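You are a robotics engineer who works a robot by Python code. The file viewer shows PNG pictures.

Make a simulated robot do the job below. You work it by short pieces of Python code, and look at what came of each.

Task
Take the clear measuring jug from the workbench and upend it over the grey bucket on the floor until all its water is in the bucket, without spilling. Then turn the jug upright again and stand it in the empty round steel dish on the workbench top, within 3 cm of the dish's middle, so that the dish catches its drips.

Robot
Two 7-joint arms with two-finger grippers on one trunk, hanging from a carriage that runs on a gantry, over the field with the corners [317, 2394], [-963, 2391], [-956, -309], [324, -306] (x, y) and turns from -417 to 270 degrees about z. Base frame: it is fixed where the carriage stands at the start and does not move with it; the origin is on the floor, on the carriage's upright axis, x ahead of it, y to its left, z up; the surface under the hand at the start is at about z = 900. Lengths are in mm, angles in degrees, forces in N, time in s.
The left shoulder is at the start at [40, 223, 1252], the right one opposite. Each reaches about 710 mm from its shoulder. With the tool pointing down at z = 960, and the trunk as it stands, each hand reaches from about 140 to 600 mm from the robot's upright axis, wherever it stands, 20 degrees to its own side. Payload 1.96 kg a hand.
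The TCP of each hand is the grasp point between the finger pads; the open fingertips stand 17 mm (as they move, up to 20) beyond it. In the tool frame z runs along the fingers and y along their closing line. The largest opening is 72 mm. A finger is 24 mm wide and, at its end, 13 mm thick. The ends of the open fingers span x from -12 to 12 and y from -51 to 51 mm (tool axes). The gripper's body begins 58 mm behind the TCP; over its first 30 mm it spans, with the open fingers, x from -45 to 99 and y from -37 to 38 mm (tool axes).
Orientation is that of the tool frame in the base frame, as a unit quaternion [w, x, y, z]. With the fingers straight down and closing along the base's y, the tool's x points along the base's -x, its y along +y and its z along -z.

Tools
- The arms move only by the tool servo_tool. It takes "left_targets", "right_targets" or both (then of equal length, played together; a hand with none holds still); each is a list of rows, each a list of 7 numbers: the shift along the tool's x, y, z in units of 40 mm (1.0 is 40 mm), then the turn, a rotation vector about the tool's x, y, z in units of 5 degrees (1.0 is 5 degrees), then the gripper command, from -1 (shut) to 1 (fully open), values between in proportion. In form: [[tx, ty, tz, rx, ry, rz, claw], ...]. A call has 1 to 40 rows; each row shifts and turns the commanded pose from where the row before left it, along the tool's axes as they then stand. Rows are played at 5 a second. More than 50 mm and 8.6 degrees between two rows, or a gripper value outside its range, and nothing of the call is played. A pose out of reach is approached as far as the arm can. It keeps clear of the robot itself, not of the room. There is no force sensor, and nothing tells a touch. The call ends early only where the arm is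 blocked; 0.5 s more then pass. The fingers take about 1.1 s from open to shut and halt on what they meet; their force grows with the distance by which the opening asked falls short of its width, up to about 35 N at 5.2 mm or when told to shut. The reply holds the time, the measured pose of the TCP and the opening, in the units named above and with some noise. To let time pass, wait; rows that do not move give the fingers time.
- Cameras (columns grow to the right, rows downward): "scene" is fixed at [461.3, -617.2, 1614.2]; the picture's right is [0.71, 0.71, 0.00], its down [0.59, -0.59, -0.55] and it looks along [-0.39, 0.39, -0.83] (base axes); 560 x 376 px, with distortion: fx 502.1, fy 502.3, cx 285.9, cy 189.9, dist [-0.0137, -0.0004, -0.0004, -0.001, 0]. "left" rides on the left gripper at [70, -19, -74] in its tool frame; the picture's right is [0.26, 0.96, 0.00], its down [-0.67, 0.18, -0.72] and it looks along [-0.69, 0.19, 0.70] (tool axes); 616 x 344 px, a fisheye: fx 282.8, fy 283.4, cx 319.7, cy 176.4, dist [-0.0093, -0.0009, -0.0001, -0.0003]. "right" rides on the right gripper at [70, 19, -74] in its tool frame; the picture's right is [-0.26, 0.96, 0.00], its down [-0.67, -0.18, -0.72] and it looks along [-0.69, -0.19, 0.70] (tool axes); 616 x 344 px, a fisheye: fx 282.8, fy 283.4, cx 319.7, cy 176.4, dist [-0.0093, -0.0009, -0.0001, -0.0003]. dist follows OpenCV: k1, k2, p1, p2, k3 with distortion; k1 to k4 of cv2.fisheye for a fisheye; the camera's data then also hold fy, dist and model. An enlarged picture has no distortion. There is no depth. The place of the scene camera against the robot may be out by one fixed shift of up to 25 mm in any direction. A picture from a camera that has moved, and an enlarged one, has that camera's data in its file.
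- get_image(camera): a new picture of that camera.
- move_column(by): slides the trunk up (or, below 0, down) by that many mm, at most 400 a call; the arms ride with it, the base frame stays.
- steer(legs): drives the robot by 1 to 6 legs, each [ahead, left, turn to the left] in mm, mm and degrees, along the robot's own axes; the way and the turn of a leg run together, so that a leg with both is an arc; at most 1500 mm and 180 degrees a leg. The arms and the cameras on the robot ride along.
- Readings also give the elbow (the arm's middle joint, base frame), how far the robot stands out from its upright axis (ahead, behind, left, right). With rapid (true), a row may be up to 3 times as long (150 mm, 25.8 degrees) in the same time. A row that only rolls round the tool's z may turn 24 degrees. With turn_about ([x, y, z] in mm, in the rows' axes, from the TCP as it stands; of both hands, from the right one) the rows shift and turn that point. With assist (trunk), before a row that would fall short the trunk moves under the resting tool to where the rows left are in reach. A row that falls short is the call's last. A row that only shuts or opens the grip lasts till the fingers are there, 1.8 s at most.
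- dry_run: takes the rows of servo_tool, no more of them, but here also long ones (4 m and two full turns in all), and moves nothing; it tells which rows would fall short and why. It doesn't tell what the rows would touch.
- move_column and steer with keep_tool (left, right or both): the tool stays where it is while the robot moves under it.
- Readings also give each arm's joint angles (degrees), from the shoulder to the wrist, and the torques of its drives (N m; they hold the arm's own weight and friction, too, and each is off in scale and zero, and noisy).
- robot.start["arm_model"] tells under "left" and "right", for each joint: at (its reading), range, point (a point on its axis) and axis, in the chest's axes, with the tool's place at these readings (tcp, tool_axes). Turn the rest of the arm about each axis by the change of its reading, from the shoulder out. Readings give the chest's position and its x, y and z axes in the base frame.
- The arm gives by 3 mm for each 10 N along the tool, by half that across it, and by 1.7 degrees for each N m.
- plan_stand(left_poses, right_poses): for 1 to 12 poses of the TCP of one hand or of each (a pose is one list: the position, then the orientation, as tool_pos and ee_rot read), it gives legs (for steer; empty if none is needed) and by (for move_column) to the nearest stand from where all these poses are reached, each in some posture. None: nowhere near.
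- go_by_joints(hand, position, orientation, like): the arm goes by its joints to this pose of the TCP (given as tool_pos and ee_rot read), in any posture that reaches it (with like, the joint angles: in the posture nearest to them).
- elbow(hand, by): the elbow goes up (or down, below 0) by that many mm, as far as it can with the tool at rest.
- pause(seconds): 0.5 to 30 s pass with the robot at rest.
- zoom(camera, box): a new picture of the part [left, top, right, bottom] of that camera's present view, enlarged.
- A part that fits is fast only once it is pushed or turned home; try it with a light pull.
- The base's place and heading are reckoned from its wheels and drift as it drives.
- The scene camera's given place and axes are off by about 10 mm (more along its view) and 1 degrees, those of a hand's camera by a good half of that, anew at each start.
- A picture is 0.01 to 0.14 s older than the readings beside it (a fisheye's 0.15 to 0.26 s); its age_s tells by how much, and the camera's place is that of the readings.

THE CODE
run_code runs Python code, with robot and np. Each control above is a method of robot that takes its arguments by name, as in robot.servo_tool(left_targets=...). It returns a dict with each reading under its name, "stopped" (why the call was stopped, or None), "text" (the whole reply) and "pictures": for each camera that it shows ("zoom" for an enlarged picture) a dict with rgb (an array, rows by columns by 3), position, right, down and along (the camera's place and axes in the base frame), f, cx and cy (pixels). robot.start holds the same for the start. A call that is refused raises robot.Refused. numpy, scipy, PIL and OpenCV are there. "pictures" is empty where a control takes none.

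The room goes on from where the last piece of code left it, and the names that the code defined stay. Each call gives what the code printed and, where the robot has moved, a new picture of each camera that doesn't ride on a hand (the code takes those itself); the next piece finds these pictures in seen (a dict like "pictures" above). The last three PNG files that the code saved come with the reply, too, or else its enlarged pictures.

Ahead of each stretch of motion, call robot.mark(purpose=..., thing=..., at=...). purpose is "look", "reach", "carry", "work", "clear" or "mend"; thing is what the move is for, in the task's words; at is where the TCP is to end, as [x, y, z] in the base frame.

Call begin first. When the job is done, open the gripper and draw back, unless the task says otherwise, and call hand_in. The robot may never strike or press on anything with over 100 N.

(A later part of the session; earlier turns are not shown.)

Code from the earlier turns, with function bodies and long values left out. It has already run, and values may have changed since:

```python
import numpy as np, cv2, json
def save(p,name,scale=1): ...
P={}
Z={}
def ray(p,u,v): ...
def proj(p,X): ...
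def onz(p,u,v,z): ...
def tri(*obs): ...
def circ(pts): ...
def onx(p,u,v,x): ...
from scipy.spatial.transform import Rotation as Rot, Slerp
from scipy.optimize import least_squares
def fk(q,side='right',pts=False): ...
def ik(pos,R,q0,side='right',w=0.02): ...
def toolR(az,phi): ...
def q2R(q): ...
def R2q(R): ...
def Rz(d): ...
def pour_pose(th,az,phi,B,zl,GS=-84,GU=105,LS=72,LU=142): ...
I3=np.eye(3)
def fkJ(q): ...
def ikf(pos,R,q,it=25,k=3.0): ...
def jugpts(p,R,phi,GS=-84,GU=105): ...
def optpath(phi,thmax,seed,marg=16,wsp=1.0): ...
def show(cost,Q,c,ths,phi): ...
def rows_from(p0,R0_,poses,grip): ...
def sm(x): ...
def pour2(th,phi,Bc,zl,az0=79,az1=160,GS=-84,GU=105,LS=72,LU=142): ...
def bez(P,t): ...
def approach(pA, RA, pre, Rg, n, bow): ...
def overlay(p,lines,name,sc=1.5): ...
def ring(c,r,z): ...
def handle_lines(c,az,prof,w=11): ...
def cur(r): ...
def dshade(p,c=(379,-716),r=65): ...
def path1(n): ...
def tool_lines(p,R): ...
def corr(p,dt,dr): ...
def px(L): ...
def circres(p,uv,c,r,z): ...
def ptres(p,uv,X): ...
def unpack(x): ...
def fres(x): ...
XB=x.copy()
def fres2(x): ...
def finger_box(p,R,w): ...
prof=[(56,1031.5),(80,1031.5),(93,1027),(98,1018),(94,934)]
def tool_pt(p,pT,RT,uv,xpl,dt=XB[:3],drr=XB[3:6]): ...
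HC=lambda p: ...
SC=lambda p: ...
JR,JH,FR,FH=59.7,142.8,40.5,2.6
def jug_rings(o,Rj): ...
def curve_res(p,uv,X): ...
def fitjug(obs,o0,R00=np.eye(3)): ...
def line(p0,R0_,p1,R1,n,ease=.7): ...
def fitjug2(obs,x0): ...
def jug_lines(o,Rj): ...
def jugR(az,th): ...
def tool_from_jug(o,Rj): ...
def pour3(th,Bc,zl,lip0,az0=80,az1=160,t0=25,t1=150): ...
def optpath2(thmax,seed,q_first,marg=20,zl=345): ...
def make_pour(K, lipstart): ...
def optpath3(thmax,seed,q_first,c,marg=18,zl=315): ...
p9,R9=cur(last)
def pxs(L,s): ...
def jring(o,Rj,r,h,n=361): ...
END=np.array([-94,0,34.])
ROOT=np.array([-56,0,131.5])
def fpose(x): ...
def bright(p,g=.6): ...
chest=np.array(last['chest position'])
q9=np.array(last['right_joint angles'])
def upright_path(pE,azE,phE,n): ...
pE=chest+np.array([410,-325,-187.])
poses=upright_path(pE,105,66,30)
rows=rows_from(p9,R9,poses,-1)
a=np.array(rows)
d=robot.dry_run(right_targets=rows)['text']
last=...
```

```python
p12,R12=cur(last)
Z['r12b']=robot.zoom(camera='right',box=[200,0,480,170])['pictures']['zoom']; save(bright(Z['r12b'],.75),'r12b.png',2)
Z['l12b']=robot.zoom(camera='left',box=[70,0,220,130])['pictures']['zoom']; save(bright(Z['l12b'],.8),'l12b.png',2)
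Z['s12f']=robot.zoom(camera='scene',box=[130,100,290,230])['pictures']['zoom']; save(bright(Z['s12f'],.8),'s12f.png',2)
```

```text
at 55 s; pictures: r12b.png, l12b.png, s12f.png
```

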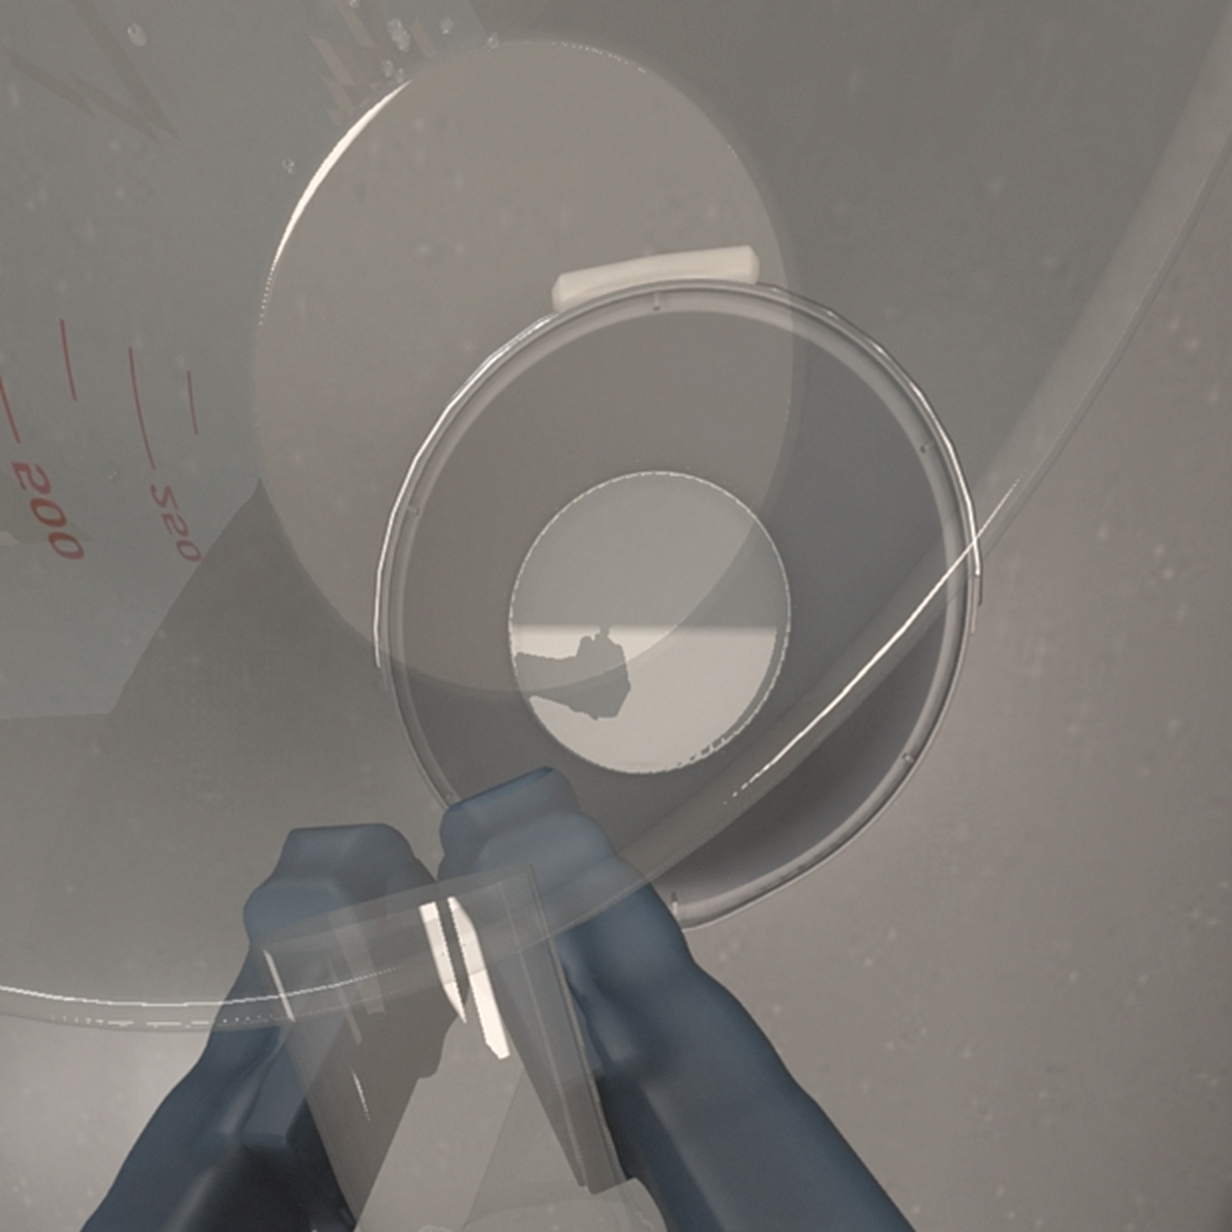

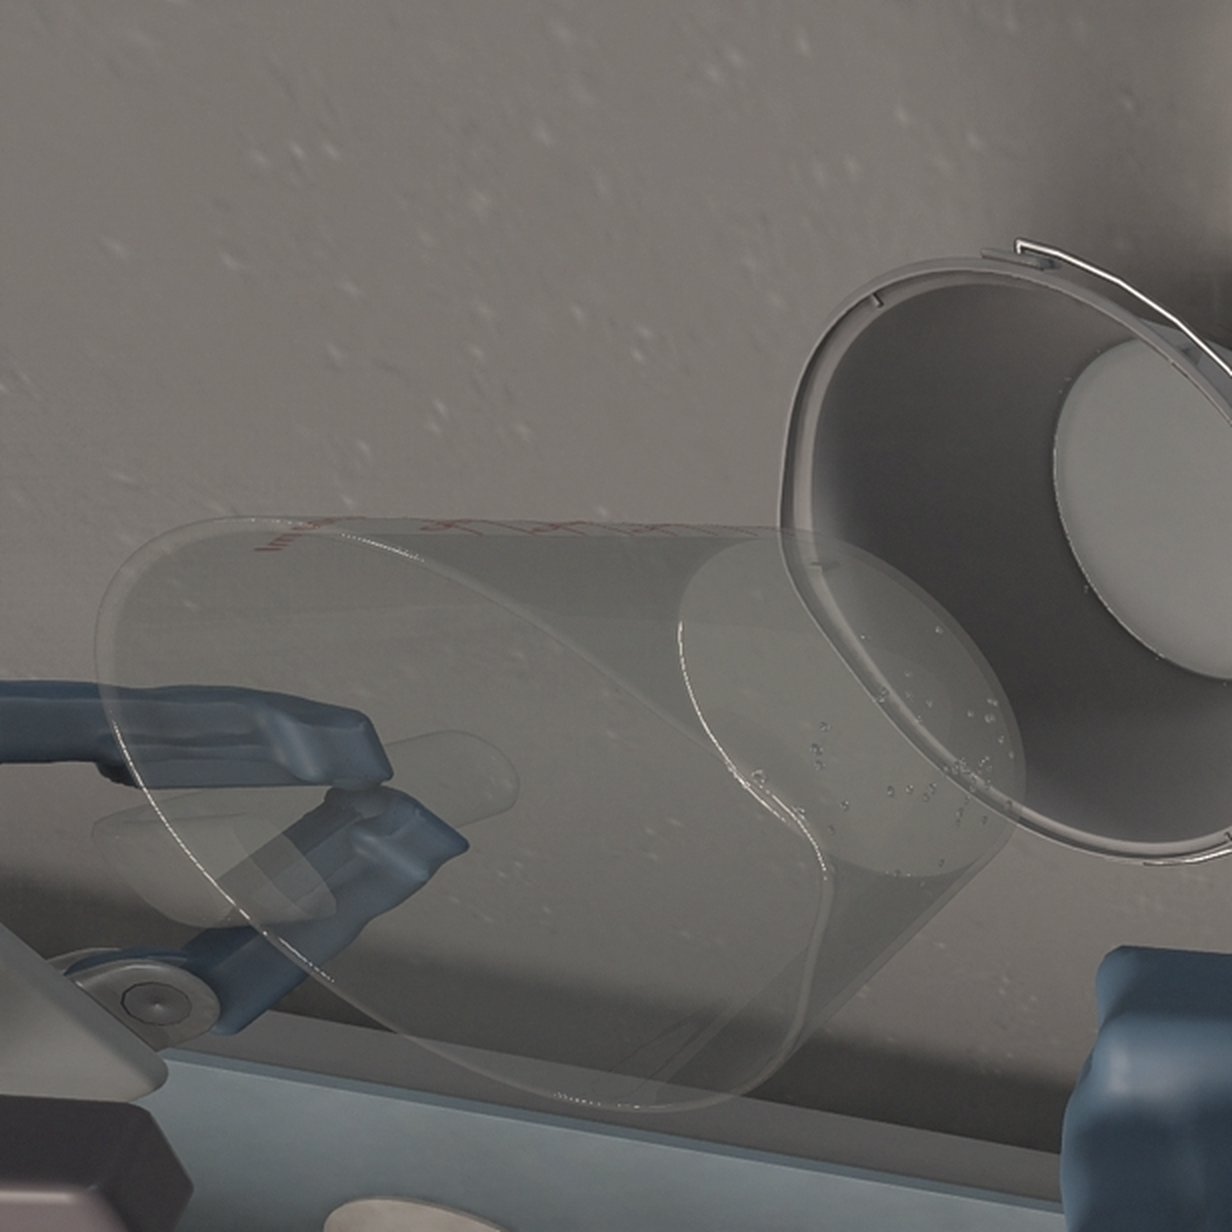

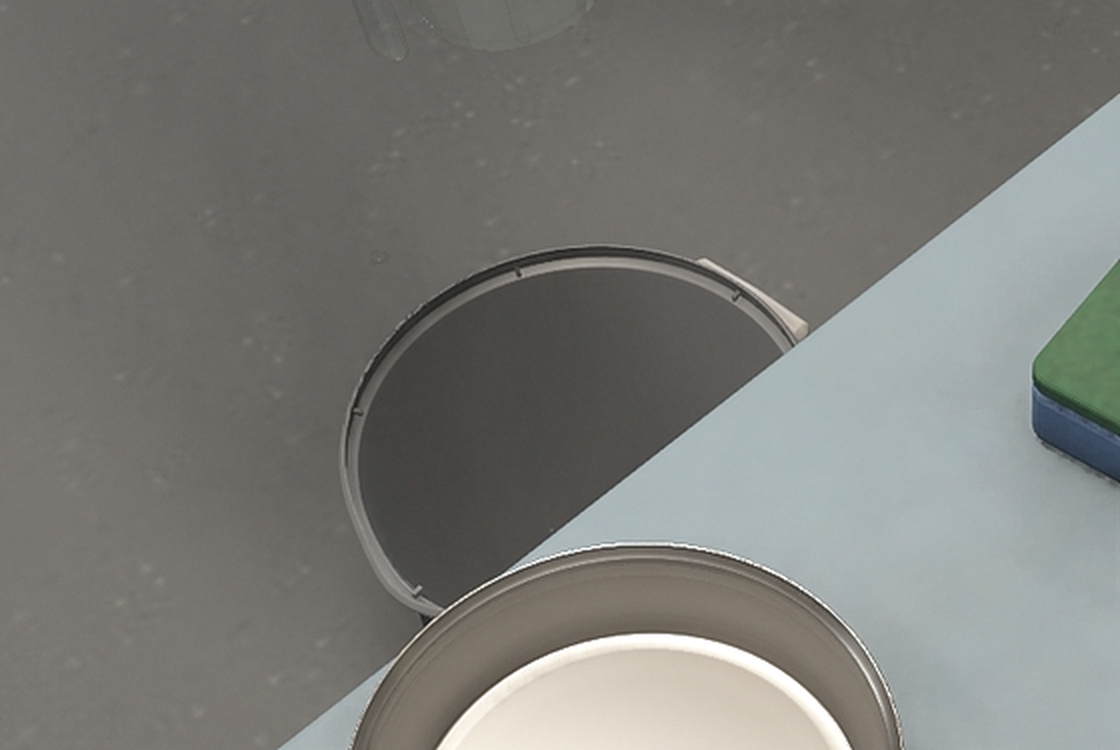

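```python
X=onz(SC(Z['s12f']),189,128,0); print('spot',X); u,v=proj(SC(P['scene']),[X])[0]
Z['spot']=robot.zoom(camera='scene',box=[int(u-35),int(v-25),int(u+35),int(v+25)])['pictures']['zoom']; save(bright(Z['spot'],.8),'spot.png',1.5)
rim_ra=pxs([(47,10),(72,130),(115,250),(180,380),(265,495),(370,582),(470,616),(770,478),(835,355),(890,215),(925,70)],2)
rim_rb=pxs([(10,1016),(160,1036),(330,1016),(700,848),(850,710),(1000,530),(1130,330),(1225,170)],2)
bot_rb=pxs([(530,40),(405,84),(320,175),(265,310),(257,440),(300,565),(380,655),(500,694),(630,660),(745,540),(793,400),(780,240),(720,125),(640,68)],2)
rim_l=pxs([(96,650),(115,575),(180,525),(250,516),(345,535),(480,590),(570,645),(112,740),(160,830),(260,935),(400,1035),(520,1092),(620,1112)],2)
bot_l=pxs([(681,610),(700,565),(770,535),(870,560),(960,635),(1012,735),(1008,810),(965,865),(900,876),(720,750),(688,680)],2)
rim_s=pxs([(500,291),(570,283),(625,250),(652,205)],2); bot_s=pxs([(505,450),(530,410),(590,383),(650,383),(683,420),(675,465),(630,497),(570,507),(520,490)],2)
def fpose(x):
    Rj=Rot.from_rotvec(np.radians(x[3:6])).as_matrix()@jugR(105,0); o=x[:3]
    rim=jring(o,Rj,JR,JH); bot=jring(o,Rj,x[12],4)
    sS=SC(Z['s12']); sS['position']=sS['position']+x[6:9]; sL=dict(Z['l12b']); sL['position']=sL['position']+x[9:12]
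    r=curve_res(HC(Z['r12_all']),rim_ra,rim)+curve_res(HC(Z['r12b']),rim_rb,rim)+curve_res(HC(Z['r12b']),bot_rb,bot)
    r+=[.5*v for v in curve_res(sS,bot_s,bot)+curve_res(sS,rim_s,rim)]+curve_res(sL,bot_l,bot)+curve_res(sL,rim_l,rim)
    E=o+Rj@END; Rt=o+Rj@ROOT
    r+=[v*.3 for v in ptres(sS,pxs((480,513),2),E)+ptres(sL,pxs((495,775),2),E)+ptres(HC(Z['r12b']),pxs((395,920),2),Rt)]
    r+=list(x[6:9]/20)+list(x[9:12]/10)+[(x[12]-47.5)/1.5]
    return np.array(r)
s=least_squares(fpose,np.r_[p12[0]-18,p12[1]+70,p12[2]-100,0,0,0,np.zeros(6),47.5],loss='soft_l1'); x=s.x
Rj12=Rot.from_rotvec(np.radians(x[3:6])).as_matrix()@jugR(105,0); o12=x[:3]
print(x,np.sqrt(np.mean(s.fun**2)).round(2),np.abs(s.fun).max().round(2))
print('tilt',np.degrees(np.arccos(Rj12[2,2])),'up in az frame',np.round(Rz(-105)@Rj12[:,2]*57.3,1))
JT_o=(o12-p12)@R12; JT_R=R12.T@Rj12; print('JT_o',JT_o,'o-p',o12-p12)
for r_,z_ in prof: print((r_,z_),((o12+Rj12@np.array([-r_,0,z_-900]))-p12)@R12)
overlay(bright(HC(Z['r12b']),.75),jug_lines(o12,Rj12)[1:],'r12_o.png',1.5)
sL=dict(Z['l12b']); sL['position']=sL['position']+x[9:12]; overlay(bright(sL,.8),jug_lines(o12,Rj12),'l12_o.png',1.5)
```

```text
spot [-786.4    0.9    0. ]
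[-446.9  -59.9  559.5    0.2   -6.2    4.4   -5.4    3.2   -1.6    3.
   -7.1   -4.9   47.5] 0.53 1.26
tilt 6.183893426945206 up in az frame [ 1.1  6.1 57. ]
JT_o [ 21.6  16.9 123.8] o-p [  -1.2   71.6 -104.6]
(56, 1031.5) [ 26.    7.6 -18.8]
(80, 1031.5) [  4.4   9.5 -29. ]
(93, 1027) [ -9.2  11.  -30.5]
(98, 1018) [-17.5  12.3 -24.5]
(94, 934) [-49.   20.7  53.1]
at 55 s; pictures: spot.png, r12_o.png, l12_o.png
```

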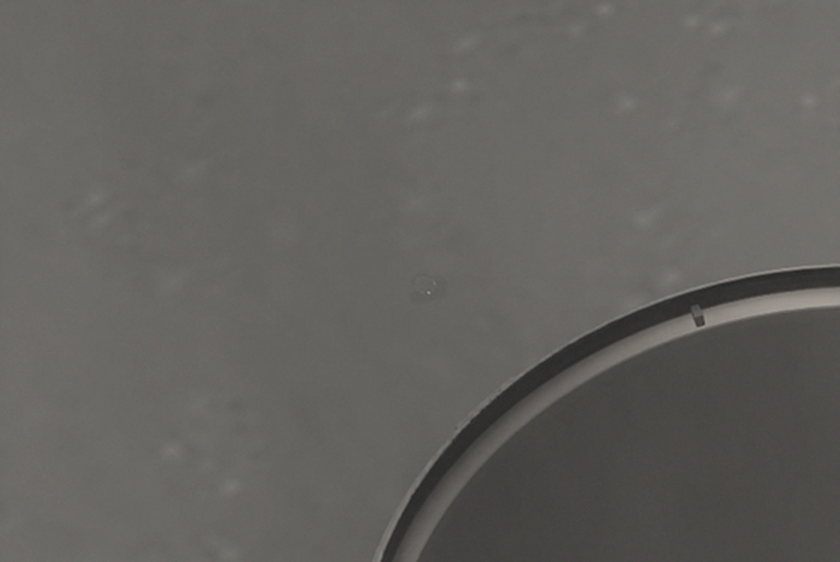

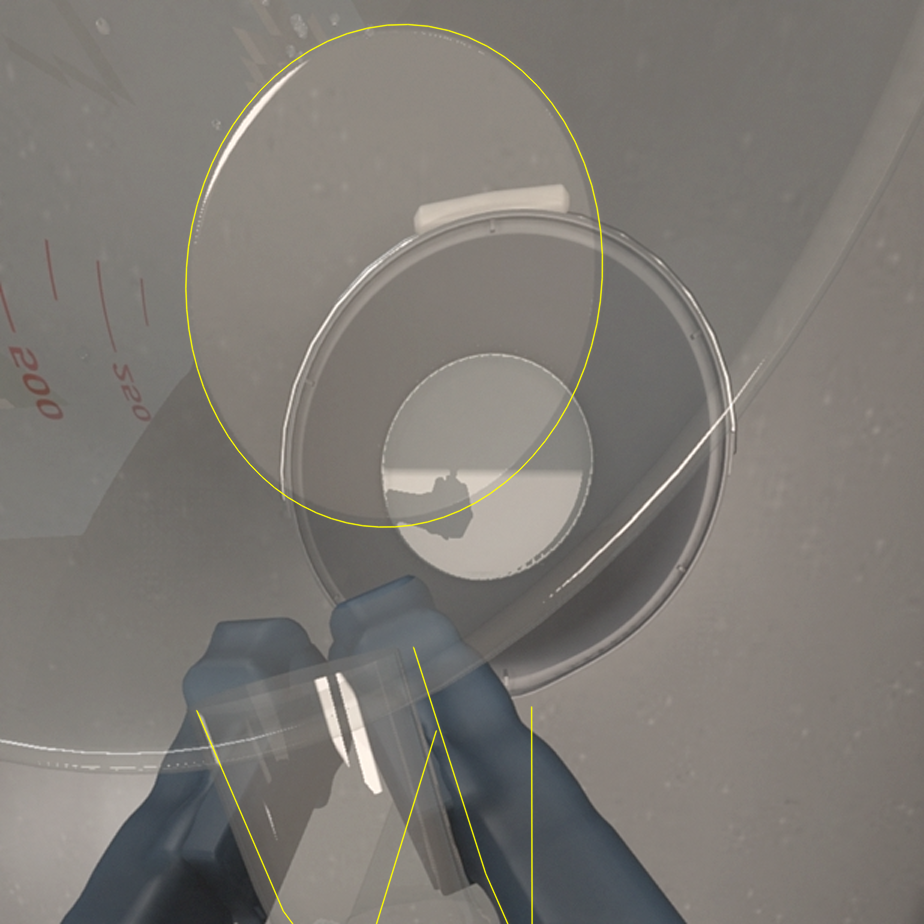

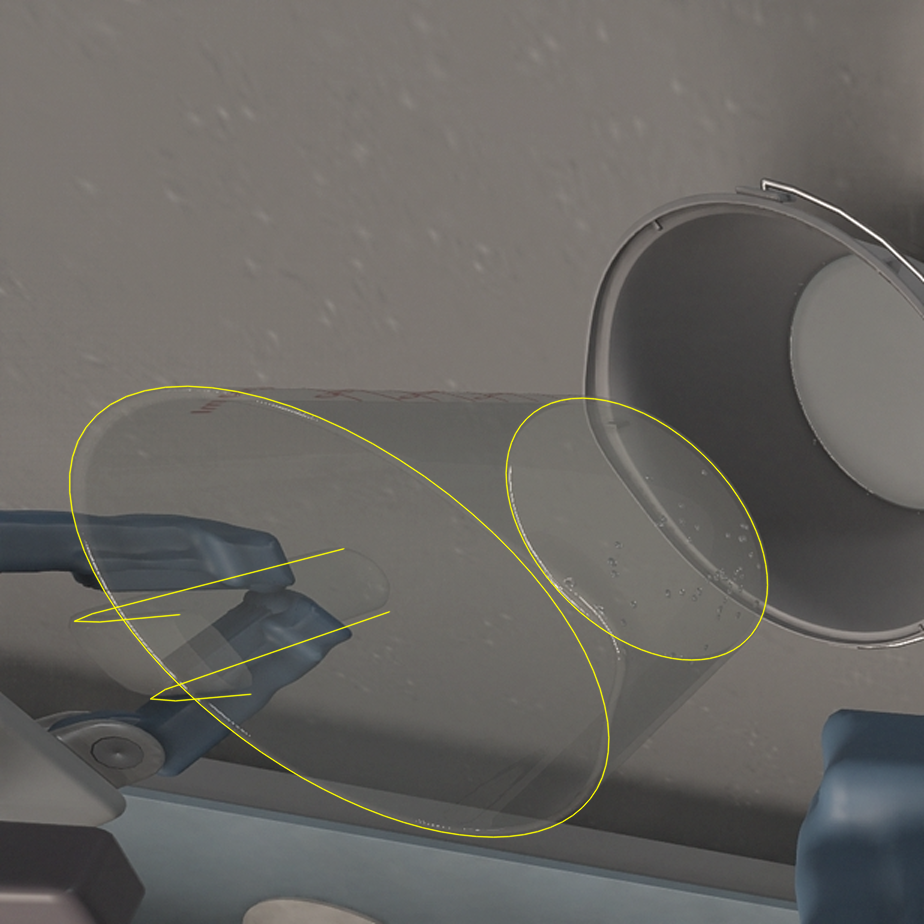

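```python
def upfix(Rj,lean=0,az=105):
    tgt=jugR(az,lean)[:,2]; u=Rj[:,2]; ax=np.cross(u,tgt); return Rot.from_rotvec(ax/np.linalg.norm(ax)*np.arcsin(np.linalg.norm(ax))).as_matrix()
D=upfix(Rj12,1.5); R13=D@R12; p13=p12+[0,0,28]
DC=np.array([133.,-436.]); o13=p13+R13@JT_o; dxy=DC-o13[:2]
print('jug bottom',o13,'drive',dxy)
robot.mark(purpose='carry',thing='clear measuring jug',at=[float(v) for v in p13+[dxy[0],dxy[1],400]])
r=robot.servo_tool(right_targets=rows_from(p12,R12,line(p12,R12,p13,R13,4,.5),-1)); print(r['stopped'],r['right_tool_pos'])
r=robot.move_column(by=400); last=r; print(r['stopped'],r['right_tool_pos'],r['right_gripper_width'])
Z['r13b']=robot.zoom(camera='right',box=[200,0,480,170])['pictures']['zoom']
p,R=cur(r); overlay(bright(HC(Z['r13b']),.75),jug_lines(p+R@JT_o,R@JT_R)[:2],'r13_o.png',1.5); print('bottom',p+R@JT_o)
```

```text
jug bottom [-457.4  -63.5  585.8] drive [ 590.4 -372.5]
None [-445.3, -131.7, 693.4]
None [-445.5, -130.7, 1091.9] 0.1
bottom [-457.7  -62.4  985.8]
at 62 s; pictures: scene, r13_o.png
```

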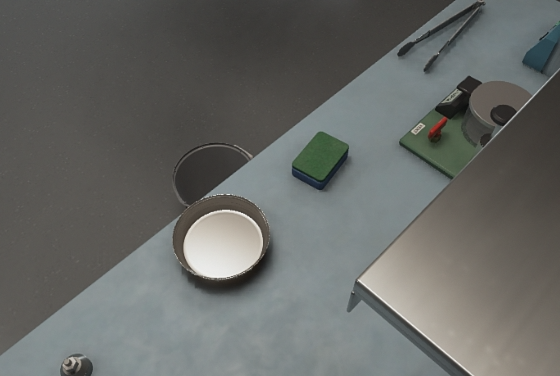

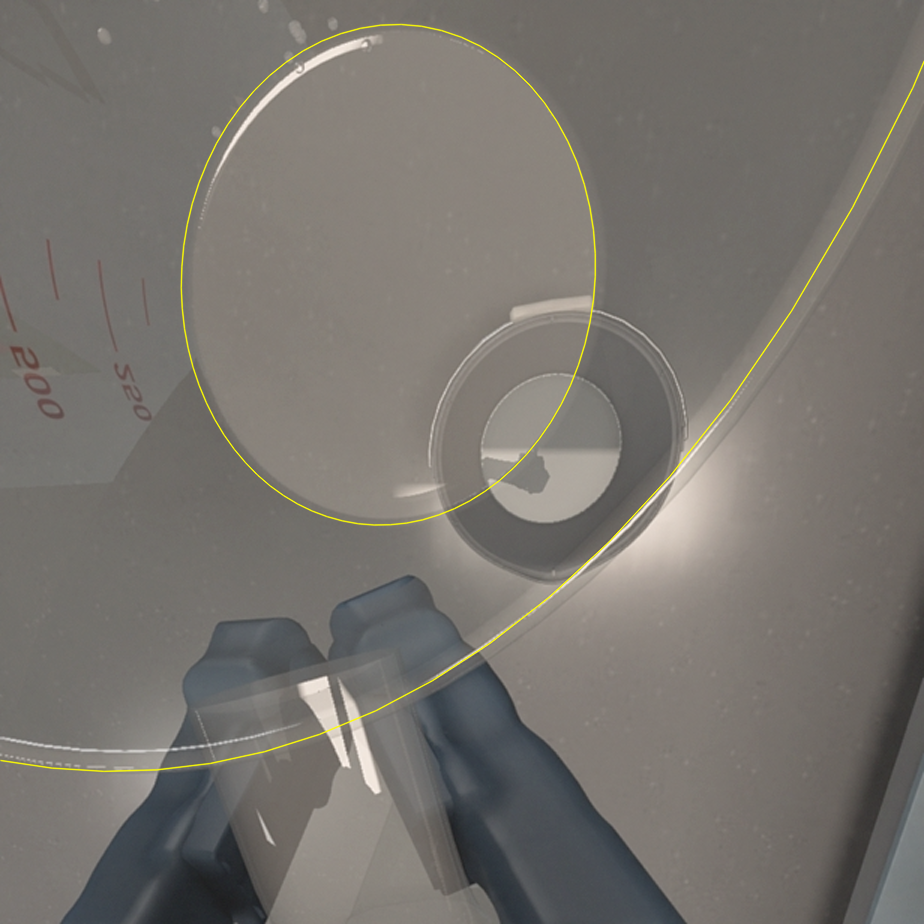

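```python
leg=Rz(0.3)[:2,:2]@np.array([588.,-372.])
r=robot.steer(legs=[[float(leg[0]),float(leg[1]),0]]); last=r; print(r['text'])
p14,R14=cur(r); print('bottom',p14+R14@JT_o)
Z['r14b']=robot.zoom(camera='right',box=[200,0,480,170])['pictures']['zoom']; save(bright(Z['r14b'],.9),'r14b.png',2)
Z['s14']=robot.zoom(camera='scene',box=[150,150,300,295])['pictures']['zoom']; save(Z['s14'],'s14.png',2)
Z['l14']=robot.zoom(camera='left',box=[90,0,260,130])['pictures']['zoom']; save(Z['l14'],'l14.png',2)
```

```text
time_s: 83.6
left_tool_pos: [45.4, -191.4, 1242.0]
left_ee_rot: [0.0, -0.005, 1.0, 0.0]
left_gripper_width: 72.0
left_joint angles: [157.0, -6.0, 59.2, 91.9, 42.4, -64.9, 18.3]
left_joint torques: [10.18, 5.07, 1.32, -7.9, 0.06, -0.03, 0.0]
left_elbow: [-114.8, 2.1, 1484.1]
right_tool_pos: [149.7, -487.3, 1092.4]
right_ee_rot: [-0.193, 0.601, 0.771, 0.082]
right_gripper_width: 0.1
right_joint angles: [136.1, 27.5, -1.5, 82.5, 5.3, -67.9, 53.7]
right_joint torques: [18.2, -3.22, 2.19, -6.11, -0.23, -0.54, -0.02]
right_elbow: [-43.7, -510.9, 1399.7]
trunk travel left (down, up): [-575.0, 265.0]
robot x, y, heading: [-264.0, -168.6, 0.5]
stands out: [498.0, 94.0, 280.0, 438.0]
chest position: [-265.6, -168.5, 1252.2]
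chest axes: [[1.0, 0.0078, 0.0002], [-0.0078, 1.0, -0.0002], [-0.0002, 0.0002, 1.0]]
bottom [ 136.9 -419.2  986.3]
at 84 s; pictures: scene, r14b.png, s14.png, l14.png
```

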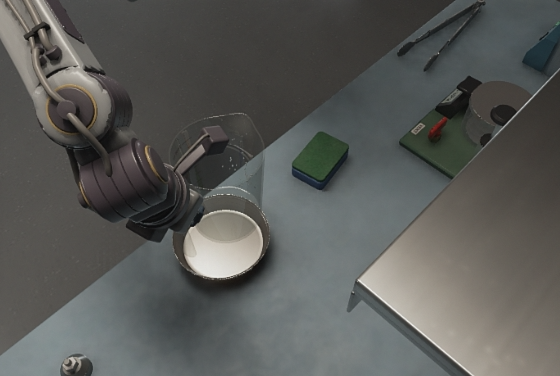

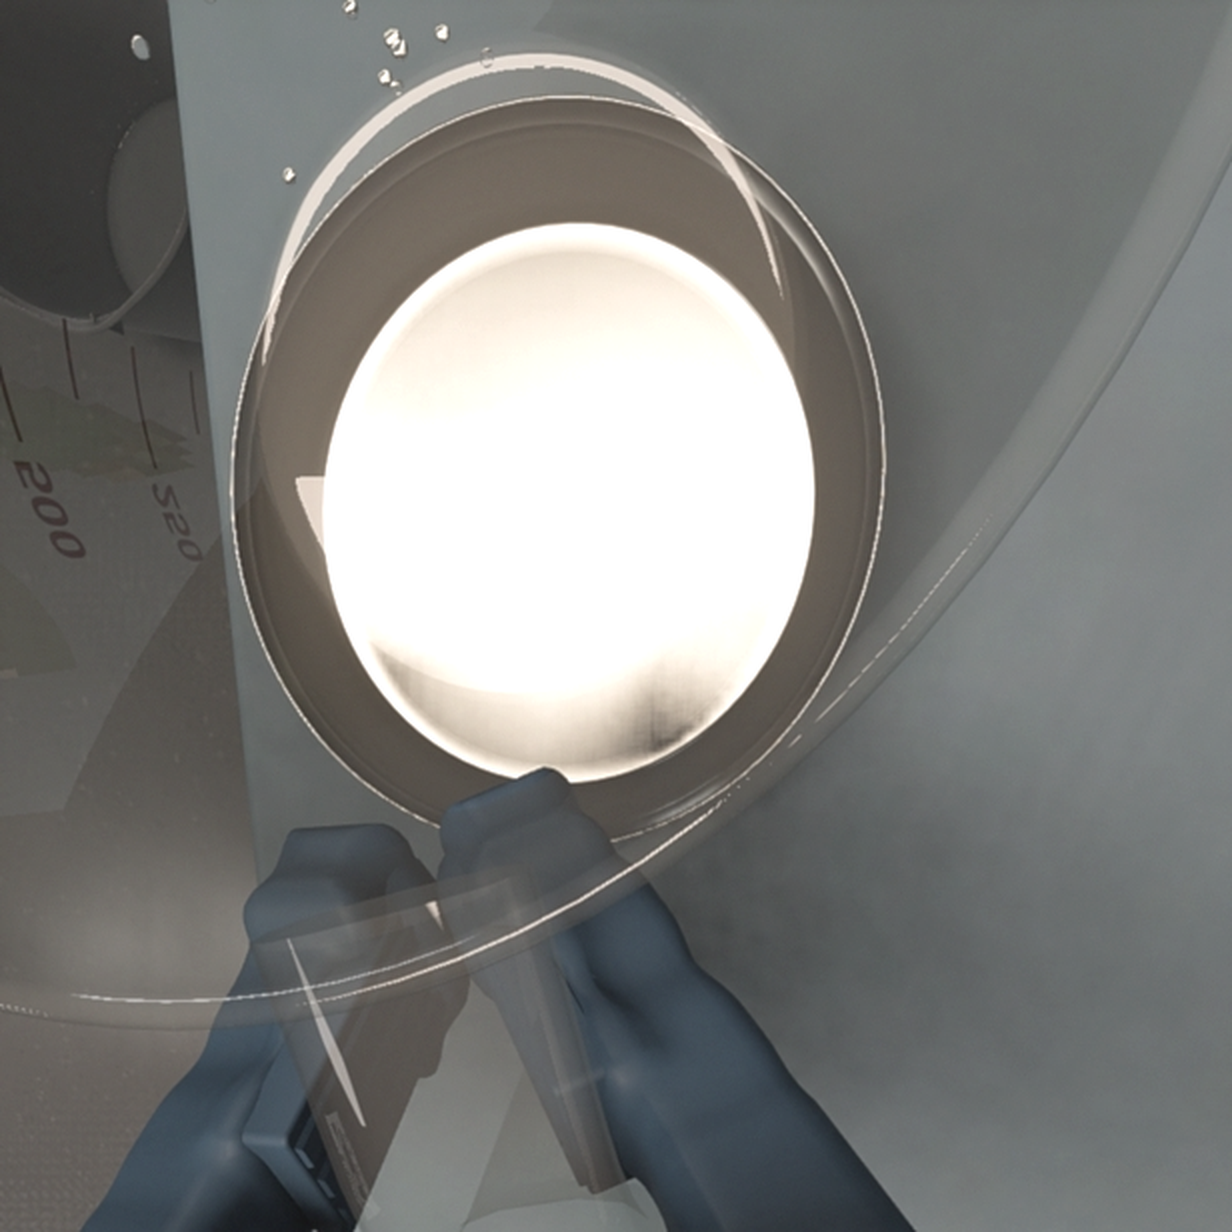

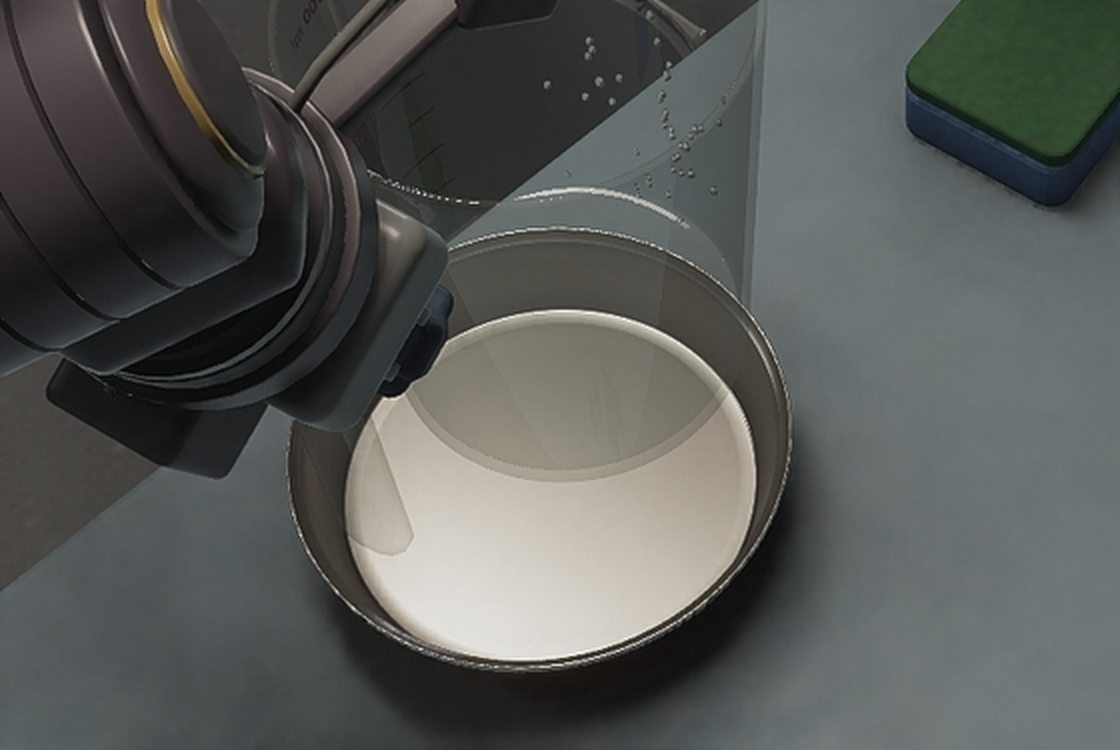

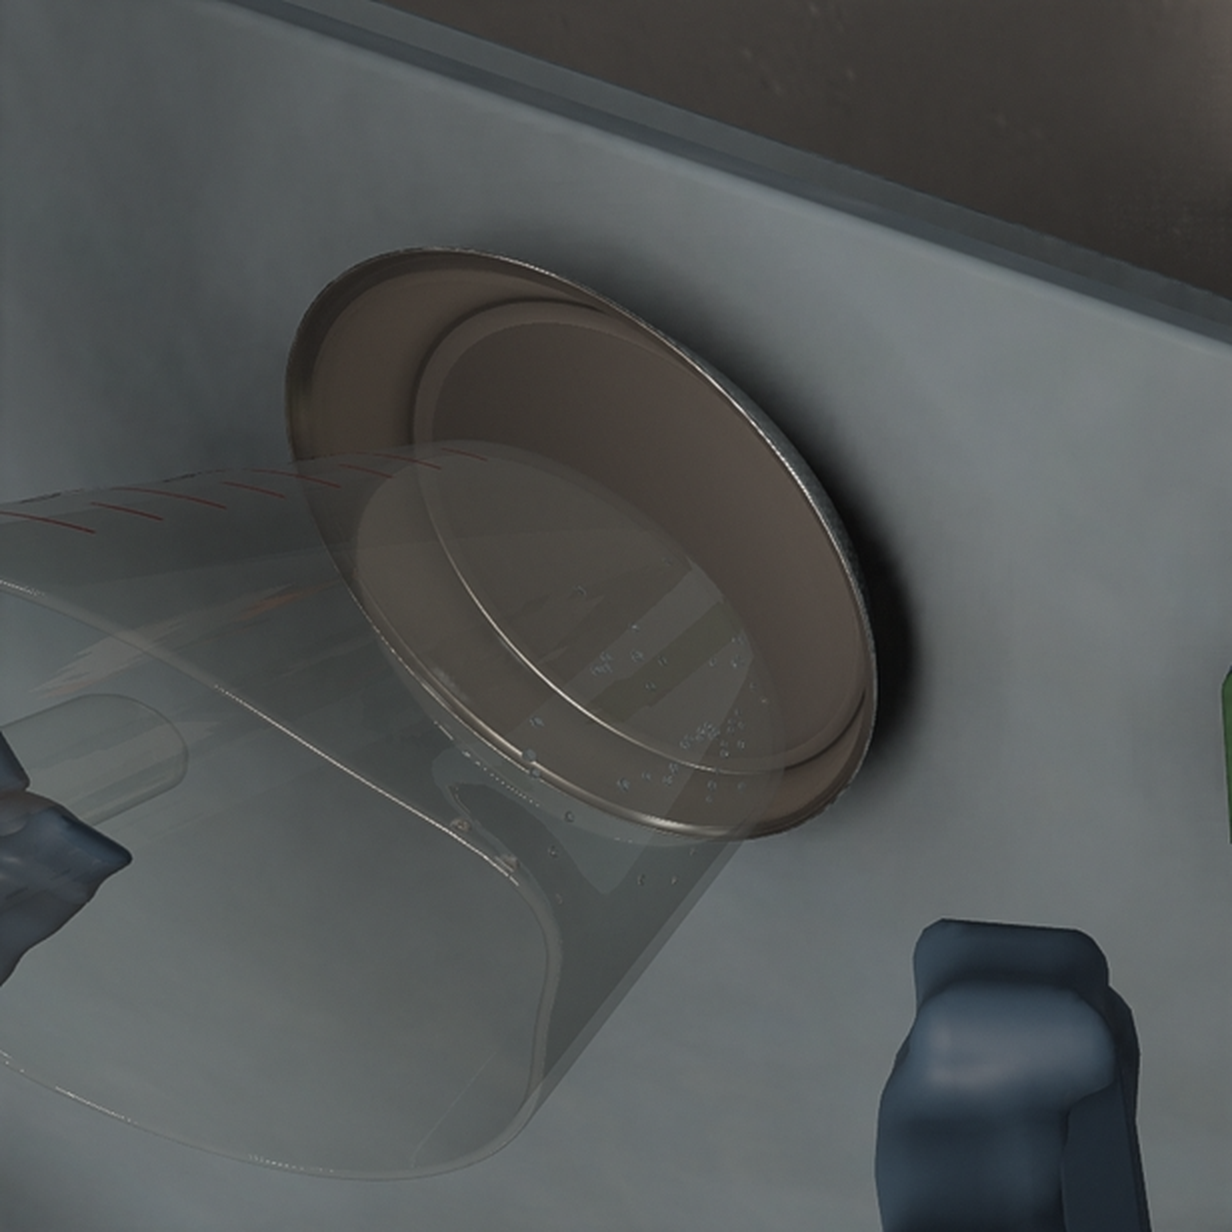

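```python
d_r=pxs([(560,96),(440,124),(335,205),(262,335),(231,490),(250,630),(310,740),(400,812),(810,705),(865,585),(886,450),(870,335),(815,230),(740,152),(650,106)],2)
df_r=pxs([(575,223),(480,245),(390,325),(335,440),(323,550),(365,680),(450,757),(600,781),(700,735),(785,625),(815,490),(780,350),(690,255)],2)
d_s=pxs([(287,465),(305,550),(365,622),(450,665),(540,671),(640,643),(730,575),(793,440),(770,335),(700,262),(560,226),(470,240)],2)
df_s=pxs([(346,510),(370,420),(460,335),(560,310),(660,330),(730,385),(757,470),(735,550),(400,612)],2)
d_l=pxs([(440,247),(350,268),(298,335),(286,420),(310,505),(380,635),(470,745),(570,810),(720,841),(810,818),(865,755),(877,680),(850,550),(780,430),(660,325),(540,267)],2)
j_l=pxs([(356,545),(385,480),(455,453),(560,470),(660,540),(735,640),(765,760),(720,830),(660,843),(540,800),(450,735),(385,640)],2)
jr_l=pxs([(10,582),(130,635),(230,692),(10,1056),(120,1115),(260,1165),(390,1180)],2)
j_s=pxs([(412,395),(460,440),(550,469),(650,450),(720,398),(570,189),(520,197),(640,200),(690,228)],2)
j_r=pxs([(530,52),(420,85),(330,165),(275,300),(265,450),(320,590),(400,662),(520,695),(700,118),(770,220),(793,350)],2)
jr_r2=pxs([(10,1012),(160,1030),(330,1010),(700,840),(850,705),(1000,525),(1130,325),(1225,165)],2)
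def fplace(x):
    Rj=Rot.from_rotvec(np.radians([x[3],x[4],0])).as_matrix(); o=x[:3]; dc=x[5:7]; zr,rr,zf,rf=x[7:11]
    rim=jring(o,Rj,JR,JH); bot=jring(o,Rj,47.5,4); drim=jring(np.r_[dc,zr],I3,rr,0); dfl=jring(np.r_[dc,zf],I3,rf,0)
    cS=SC(Z['s14']); cS['position']=cS['position']+x[11:14]; cL=corr(Z['l14'],x[14:17],x[17:20]); cR=HC(Z['r14b'])
    r=curve_res(cR,d_r,drim)+curve_res(cR,df_r,dfl)+curve_res(cR,j_r,bot)+curve_res(cR,jr_r2,rim)
    r+=curve_res(cS,d_s,drim)+curve_res(cS,df_s,dfl)+curve_res(cS,j_s,bot)
    r+=curve_res(cL,d_l,drim)+curve_res(cL,j_l,bot)+curve_res(cL,jr_l,rim)
    r+=list(x[11:14]/15)+list(x[14:17]/8)+list(x[17:20]/.7)+[(rr-74.8)/.7]
    return np.array(r)
s=least_squares(fplace,np.r_[p14+R14@JT_o,0,0,134,-430,938,74.8,904,63,np.zeros(9)],loss='soft_l1'); x=s.x; XP=x.copy()
print('jug',x[:5],'dish',x[5:11],'cams',x[11:],np.sqrt(np.mean(s.fun**2)).round(2),np.abs(s.fun).max().round(2))
print('offset',x[5:7]-x[:2],'drop',x[2]-x[9])
```

```text
jug [ 137.2 -420.1  984.1   -1.3   -0.2] dish [ 134.4 -435.9  941.1   74.9  913.3   62.4] cams [-1.   0.  -0.2 -4.  -1.6  5.   0.2 -0.2 -0.2] 0.83 3.65
offset [ -2.8 -15.8] drop 70.77141672081791
at 84 s; pictures: none, as the robot has not moved
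```

```python
cL=corr(Z['l14'],XP[14:17],XP[17:20])
fl=pxs([(432,430),(442,380),(480,340),(540,323),(610,333)],2); fl2=pxs([(414,430),(430,350),(480,308),(540,299),(450,560),(540,680),(640,748),(740,772),(820,755)],2)
def ff(x,pts,cam): return curve_res(cam,pts,jring(np.r_[XP[5:7],x[0]],I3,x[1],0))
for nm,pts,cam in (('flat l',fl,cL),('fillet top l',fl2,cL),('flat r',pxs([(575,250),(480,270),(400,345),(375,650),(440,725),(560,762),(680,735),(690,283)],2),HC(Z['r14b'])),('ring r',df_r,HC(Z['r14b']))):
    s=least_squares(ff,[905,58],args=(pts,cam)); print(nm,s.x,np.abs(s.fun).max().round(2))
def ff2(x,pts,cam): return curve_res(cam,pts,jring(np.r_[XB[18:20],x[0]],I3,x[1],0))
for nm,pts in (('fillet top r3',px([(343,620),(375,510),(450,400),(560,305),(700,243),(790,256),(365,745)])),('flat r3',px([(360,620),(390,510),(465,405),(570,315),(700,262),(790,278),(390,722)]))):
    s=least_squares(ff2,[905,58],args=(pts,HC(Z['r3_dish']))); print(nm,s.x,np.abs(s.fun).max().round(2),'rim',XB[20])
```

```text
flat l [913.1  58. ] 0.28
fillet top l [913.9  62.8] 0.86
flat r [909.3  58.6] 1.83
ring r [912.6  62.8] 1.17
fillet top r3 [908.4  63.9] 0.71 rim 938.3482606496391
flat r3 [908.4  58.6] 0.5 rim 938.3482606496391
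at 84 s; pictures: none, as the robot has not moved
```

```python
off=np.r_[XP[5:7]-XP[:2],0]; pP=p14+off+[0,0,-76]
ks=[.06,.19,.35,.52,.67,.79,.88,.94,.98,1]
poses=[(bez([p14,p14+off+[0,0,-18],p14+off+[0,0,-45],pP],k),R14) for k in ks]
robot.mark(purpose='carry',thing='clear measuring jug',at=[float(v) for v in pP])
r=robot.servo_tool(right_targets=rows_from(p14,R14,poses,-1)); last=r; print(r['text'])
p15,R15=cur(r); print('moved',p15-p14)
Z['r15b']=robot.zoom(camera='right',box=[200,0,480,170])['pictures']['zoom']; save(Z['r15b'],'r15b.png',2)
Z['s15']=robot.zoom(camera='scene',box=[150,150,300,295])['pictures']['zoom']; save(Z['s15'],'s15.png',2)
Z['l15']=robot.zoom(camera='left',box=[90,0,260,130])['pictures']['zoom']; save(bright(Z['l15'],.8),'l15.png',2)
```

```text
time_s: 86.8
left_tool_pos: [45.1, -191.0, 1241.9]
left_ee_rot: [0.0, -0.005, 1.0, 0.0]
left_gripper_width: 72.0
left_joint angles: [157.0, -6.0, 59.2, 91.9, 42.4, -64.9, 18.3]
left_joint torques: [10.27, 5.16, 1.38, -7.82, 0.06, -0.01, 0.01]
left_elbow: [-114.6, 3.0, 1483.1]
right_tool_pos: [148.0, -505.3, 1015.7]
right_ee_rot: [-0.195, 0.6, 0.771, 0.083]
right_gripper_width: 0.1
right_joint angles: [123.5, 30.6, -0.6, 78.0, 2.5, -61.3, 50.5]
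right_joint torques: [17.7, -2.57, 1.16, -5.7, -0.25, -0.32, -0.01]
right_elbow: [-21.4, -520.4, 1353.2]
right joints allow a turn about the tool's z of: [170.0, -280.0]
trunk travel left (down, up): [-575.0, 265.0]
robot x, y, heading: [-264.1, -168.5, 0.5]
stands out: [497.0, 94.0, 280.0, 458.0]
chest position: [-265.9, -168.2, 1252.2]
chest axes: [[1.0, 0.0079, 0.0], [-0.0079, 1.0, 0.0], [0.0, 0.0, 1.0]]
moved [ -1.7 -18.  -76.7]
at 87 s; pictures: scene, r15b.png, s15.png, l15.png
```

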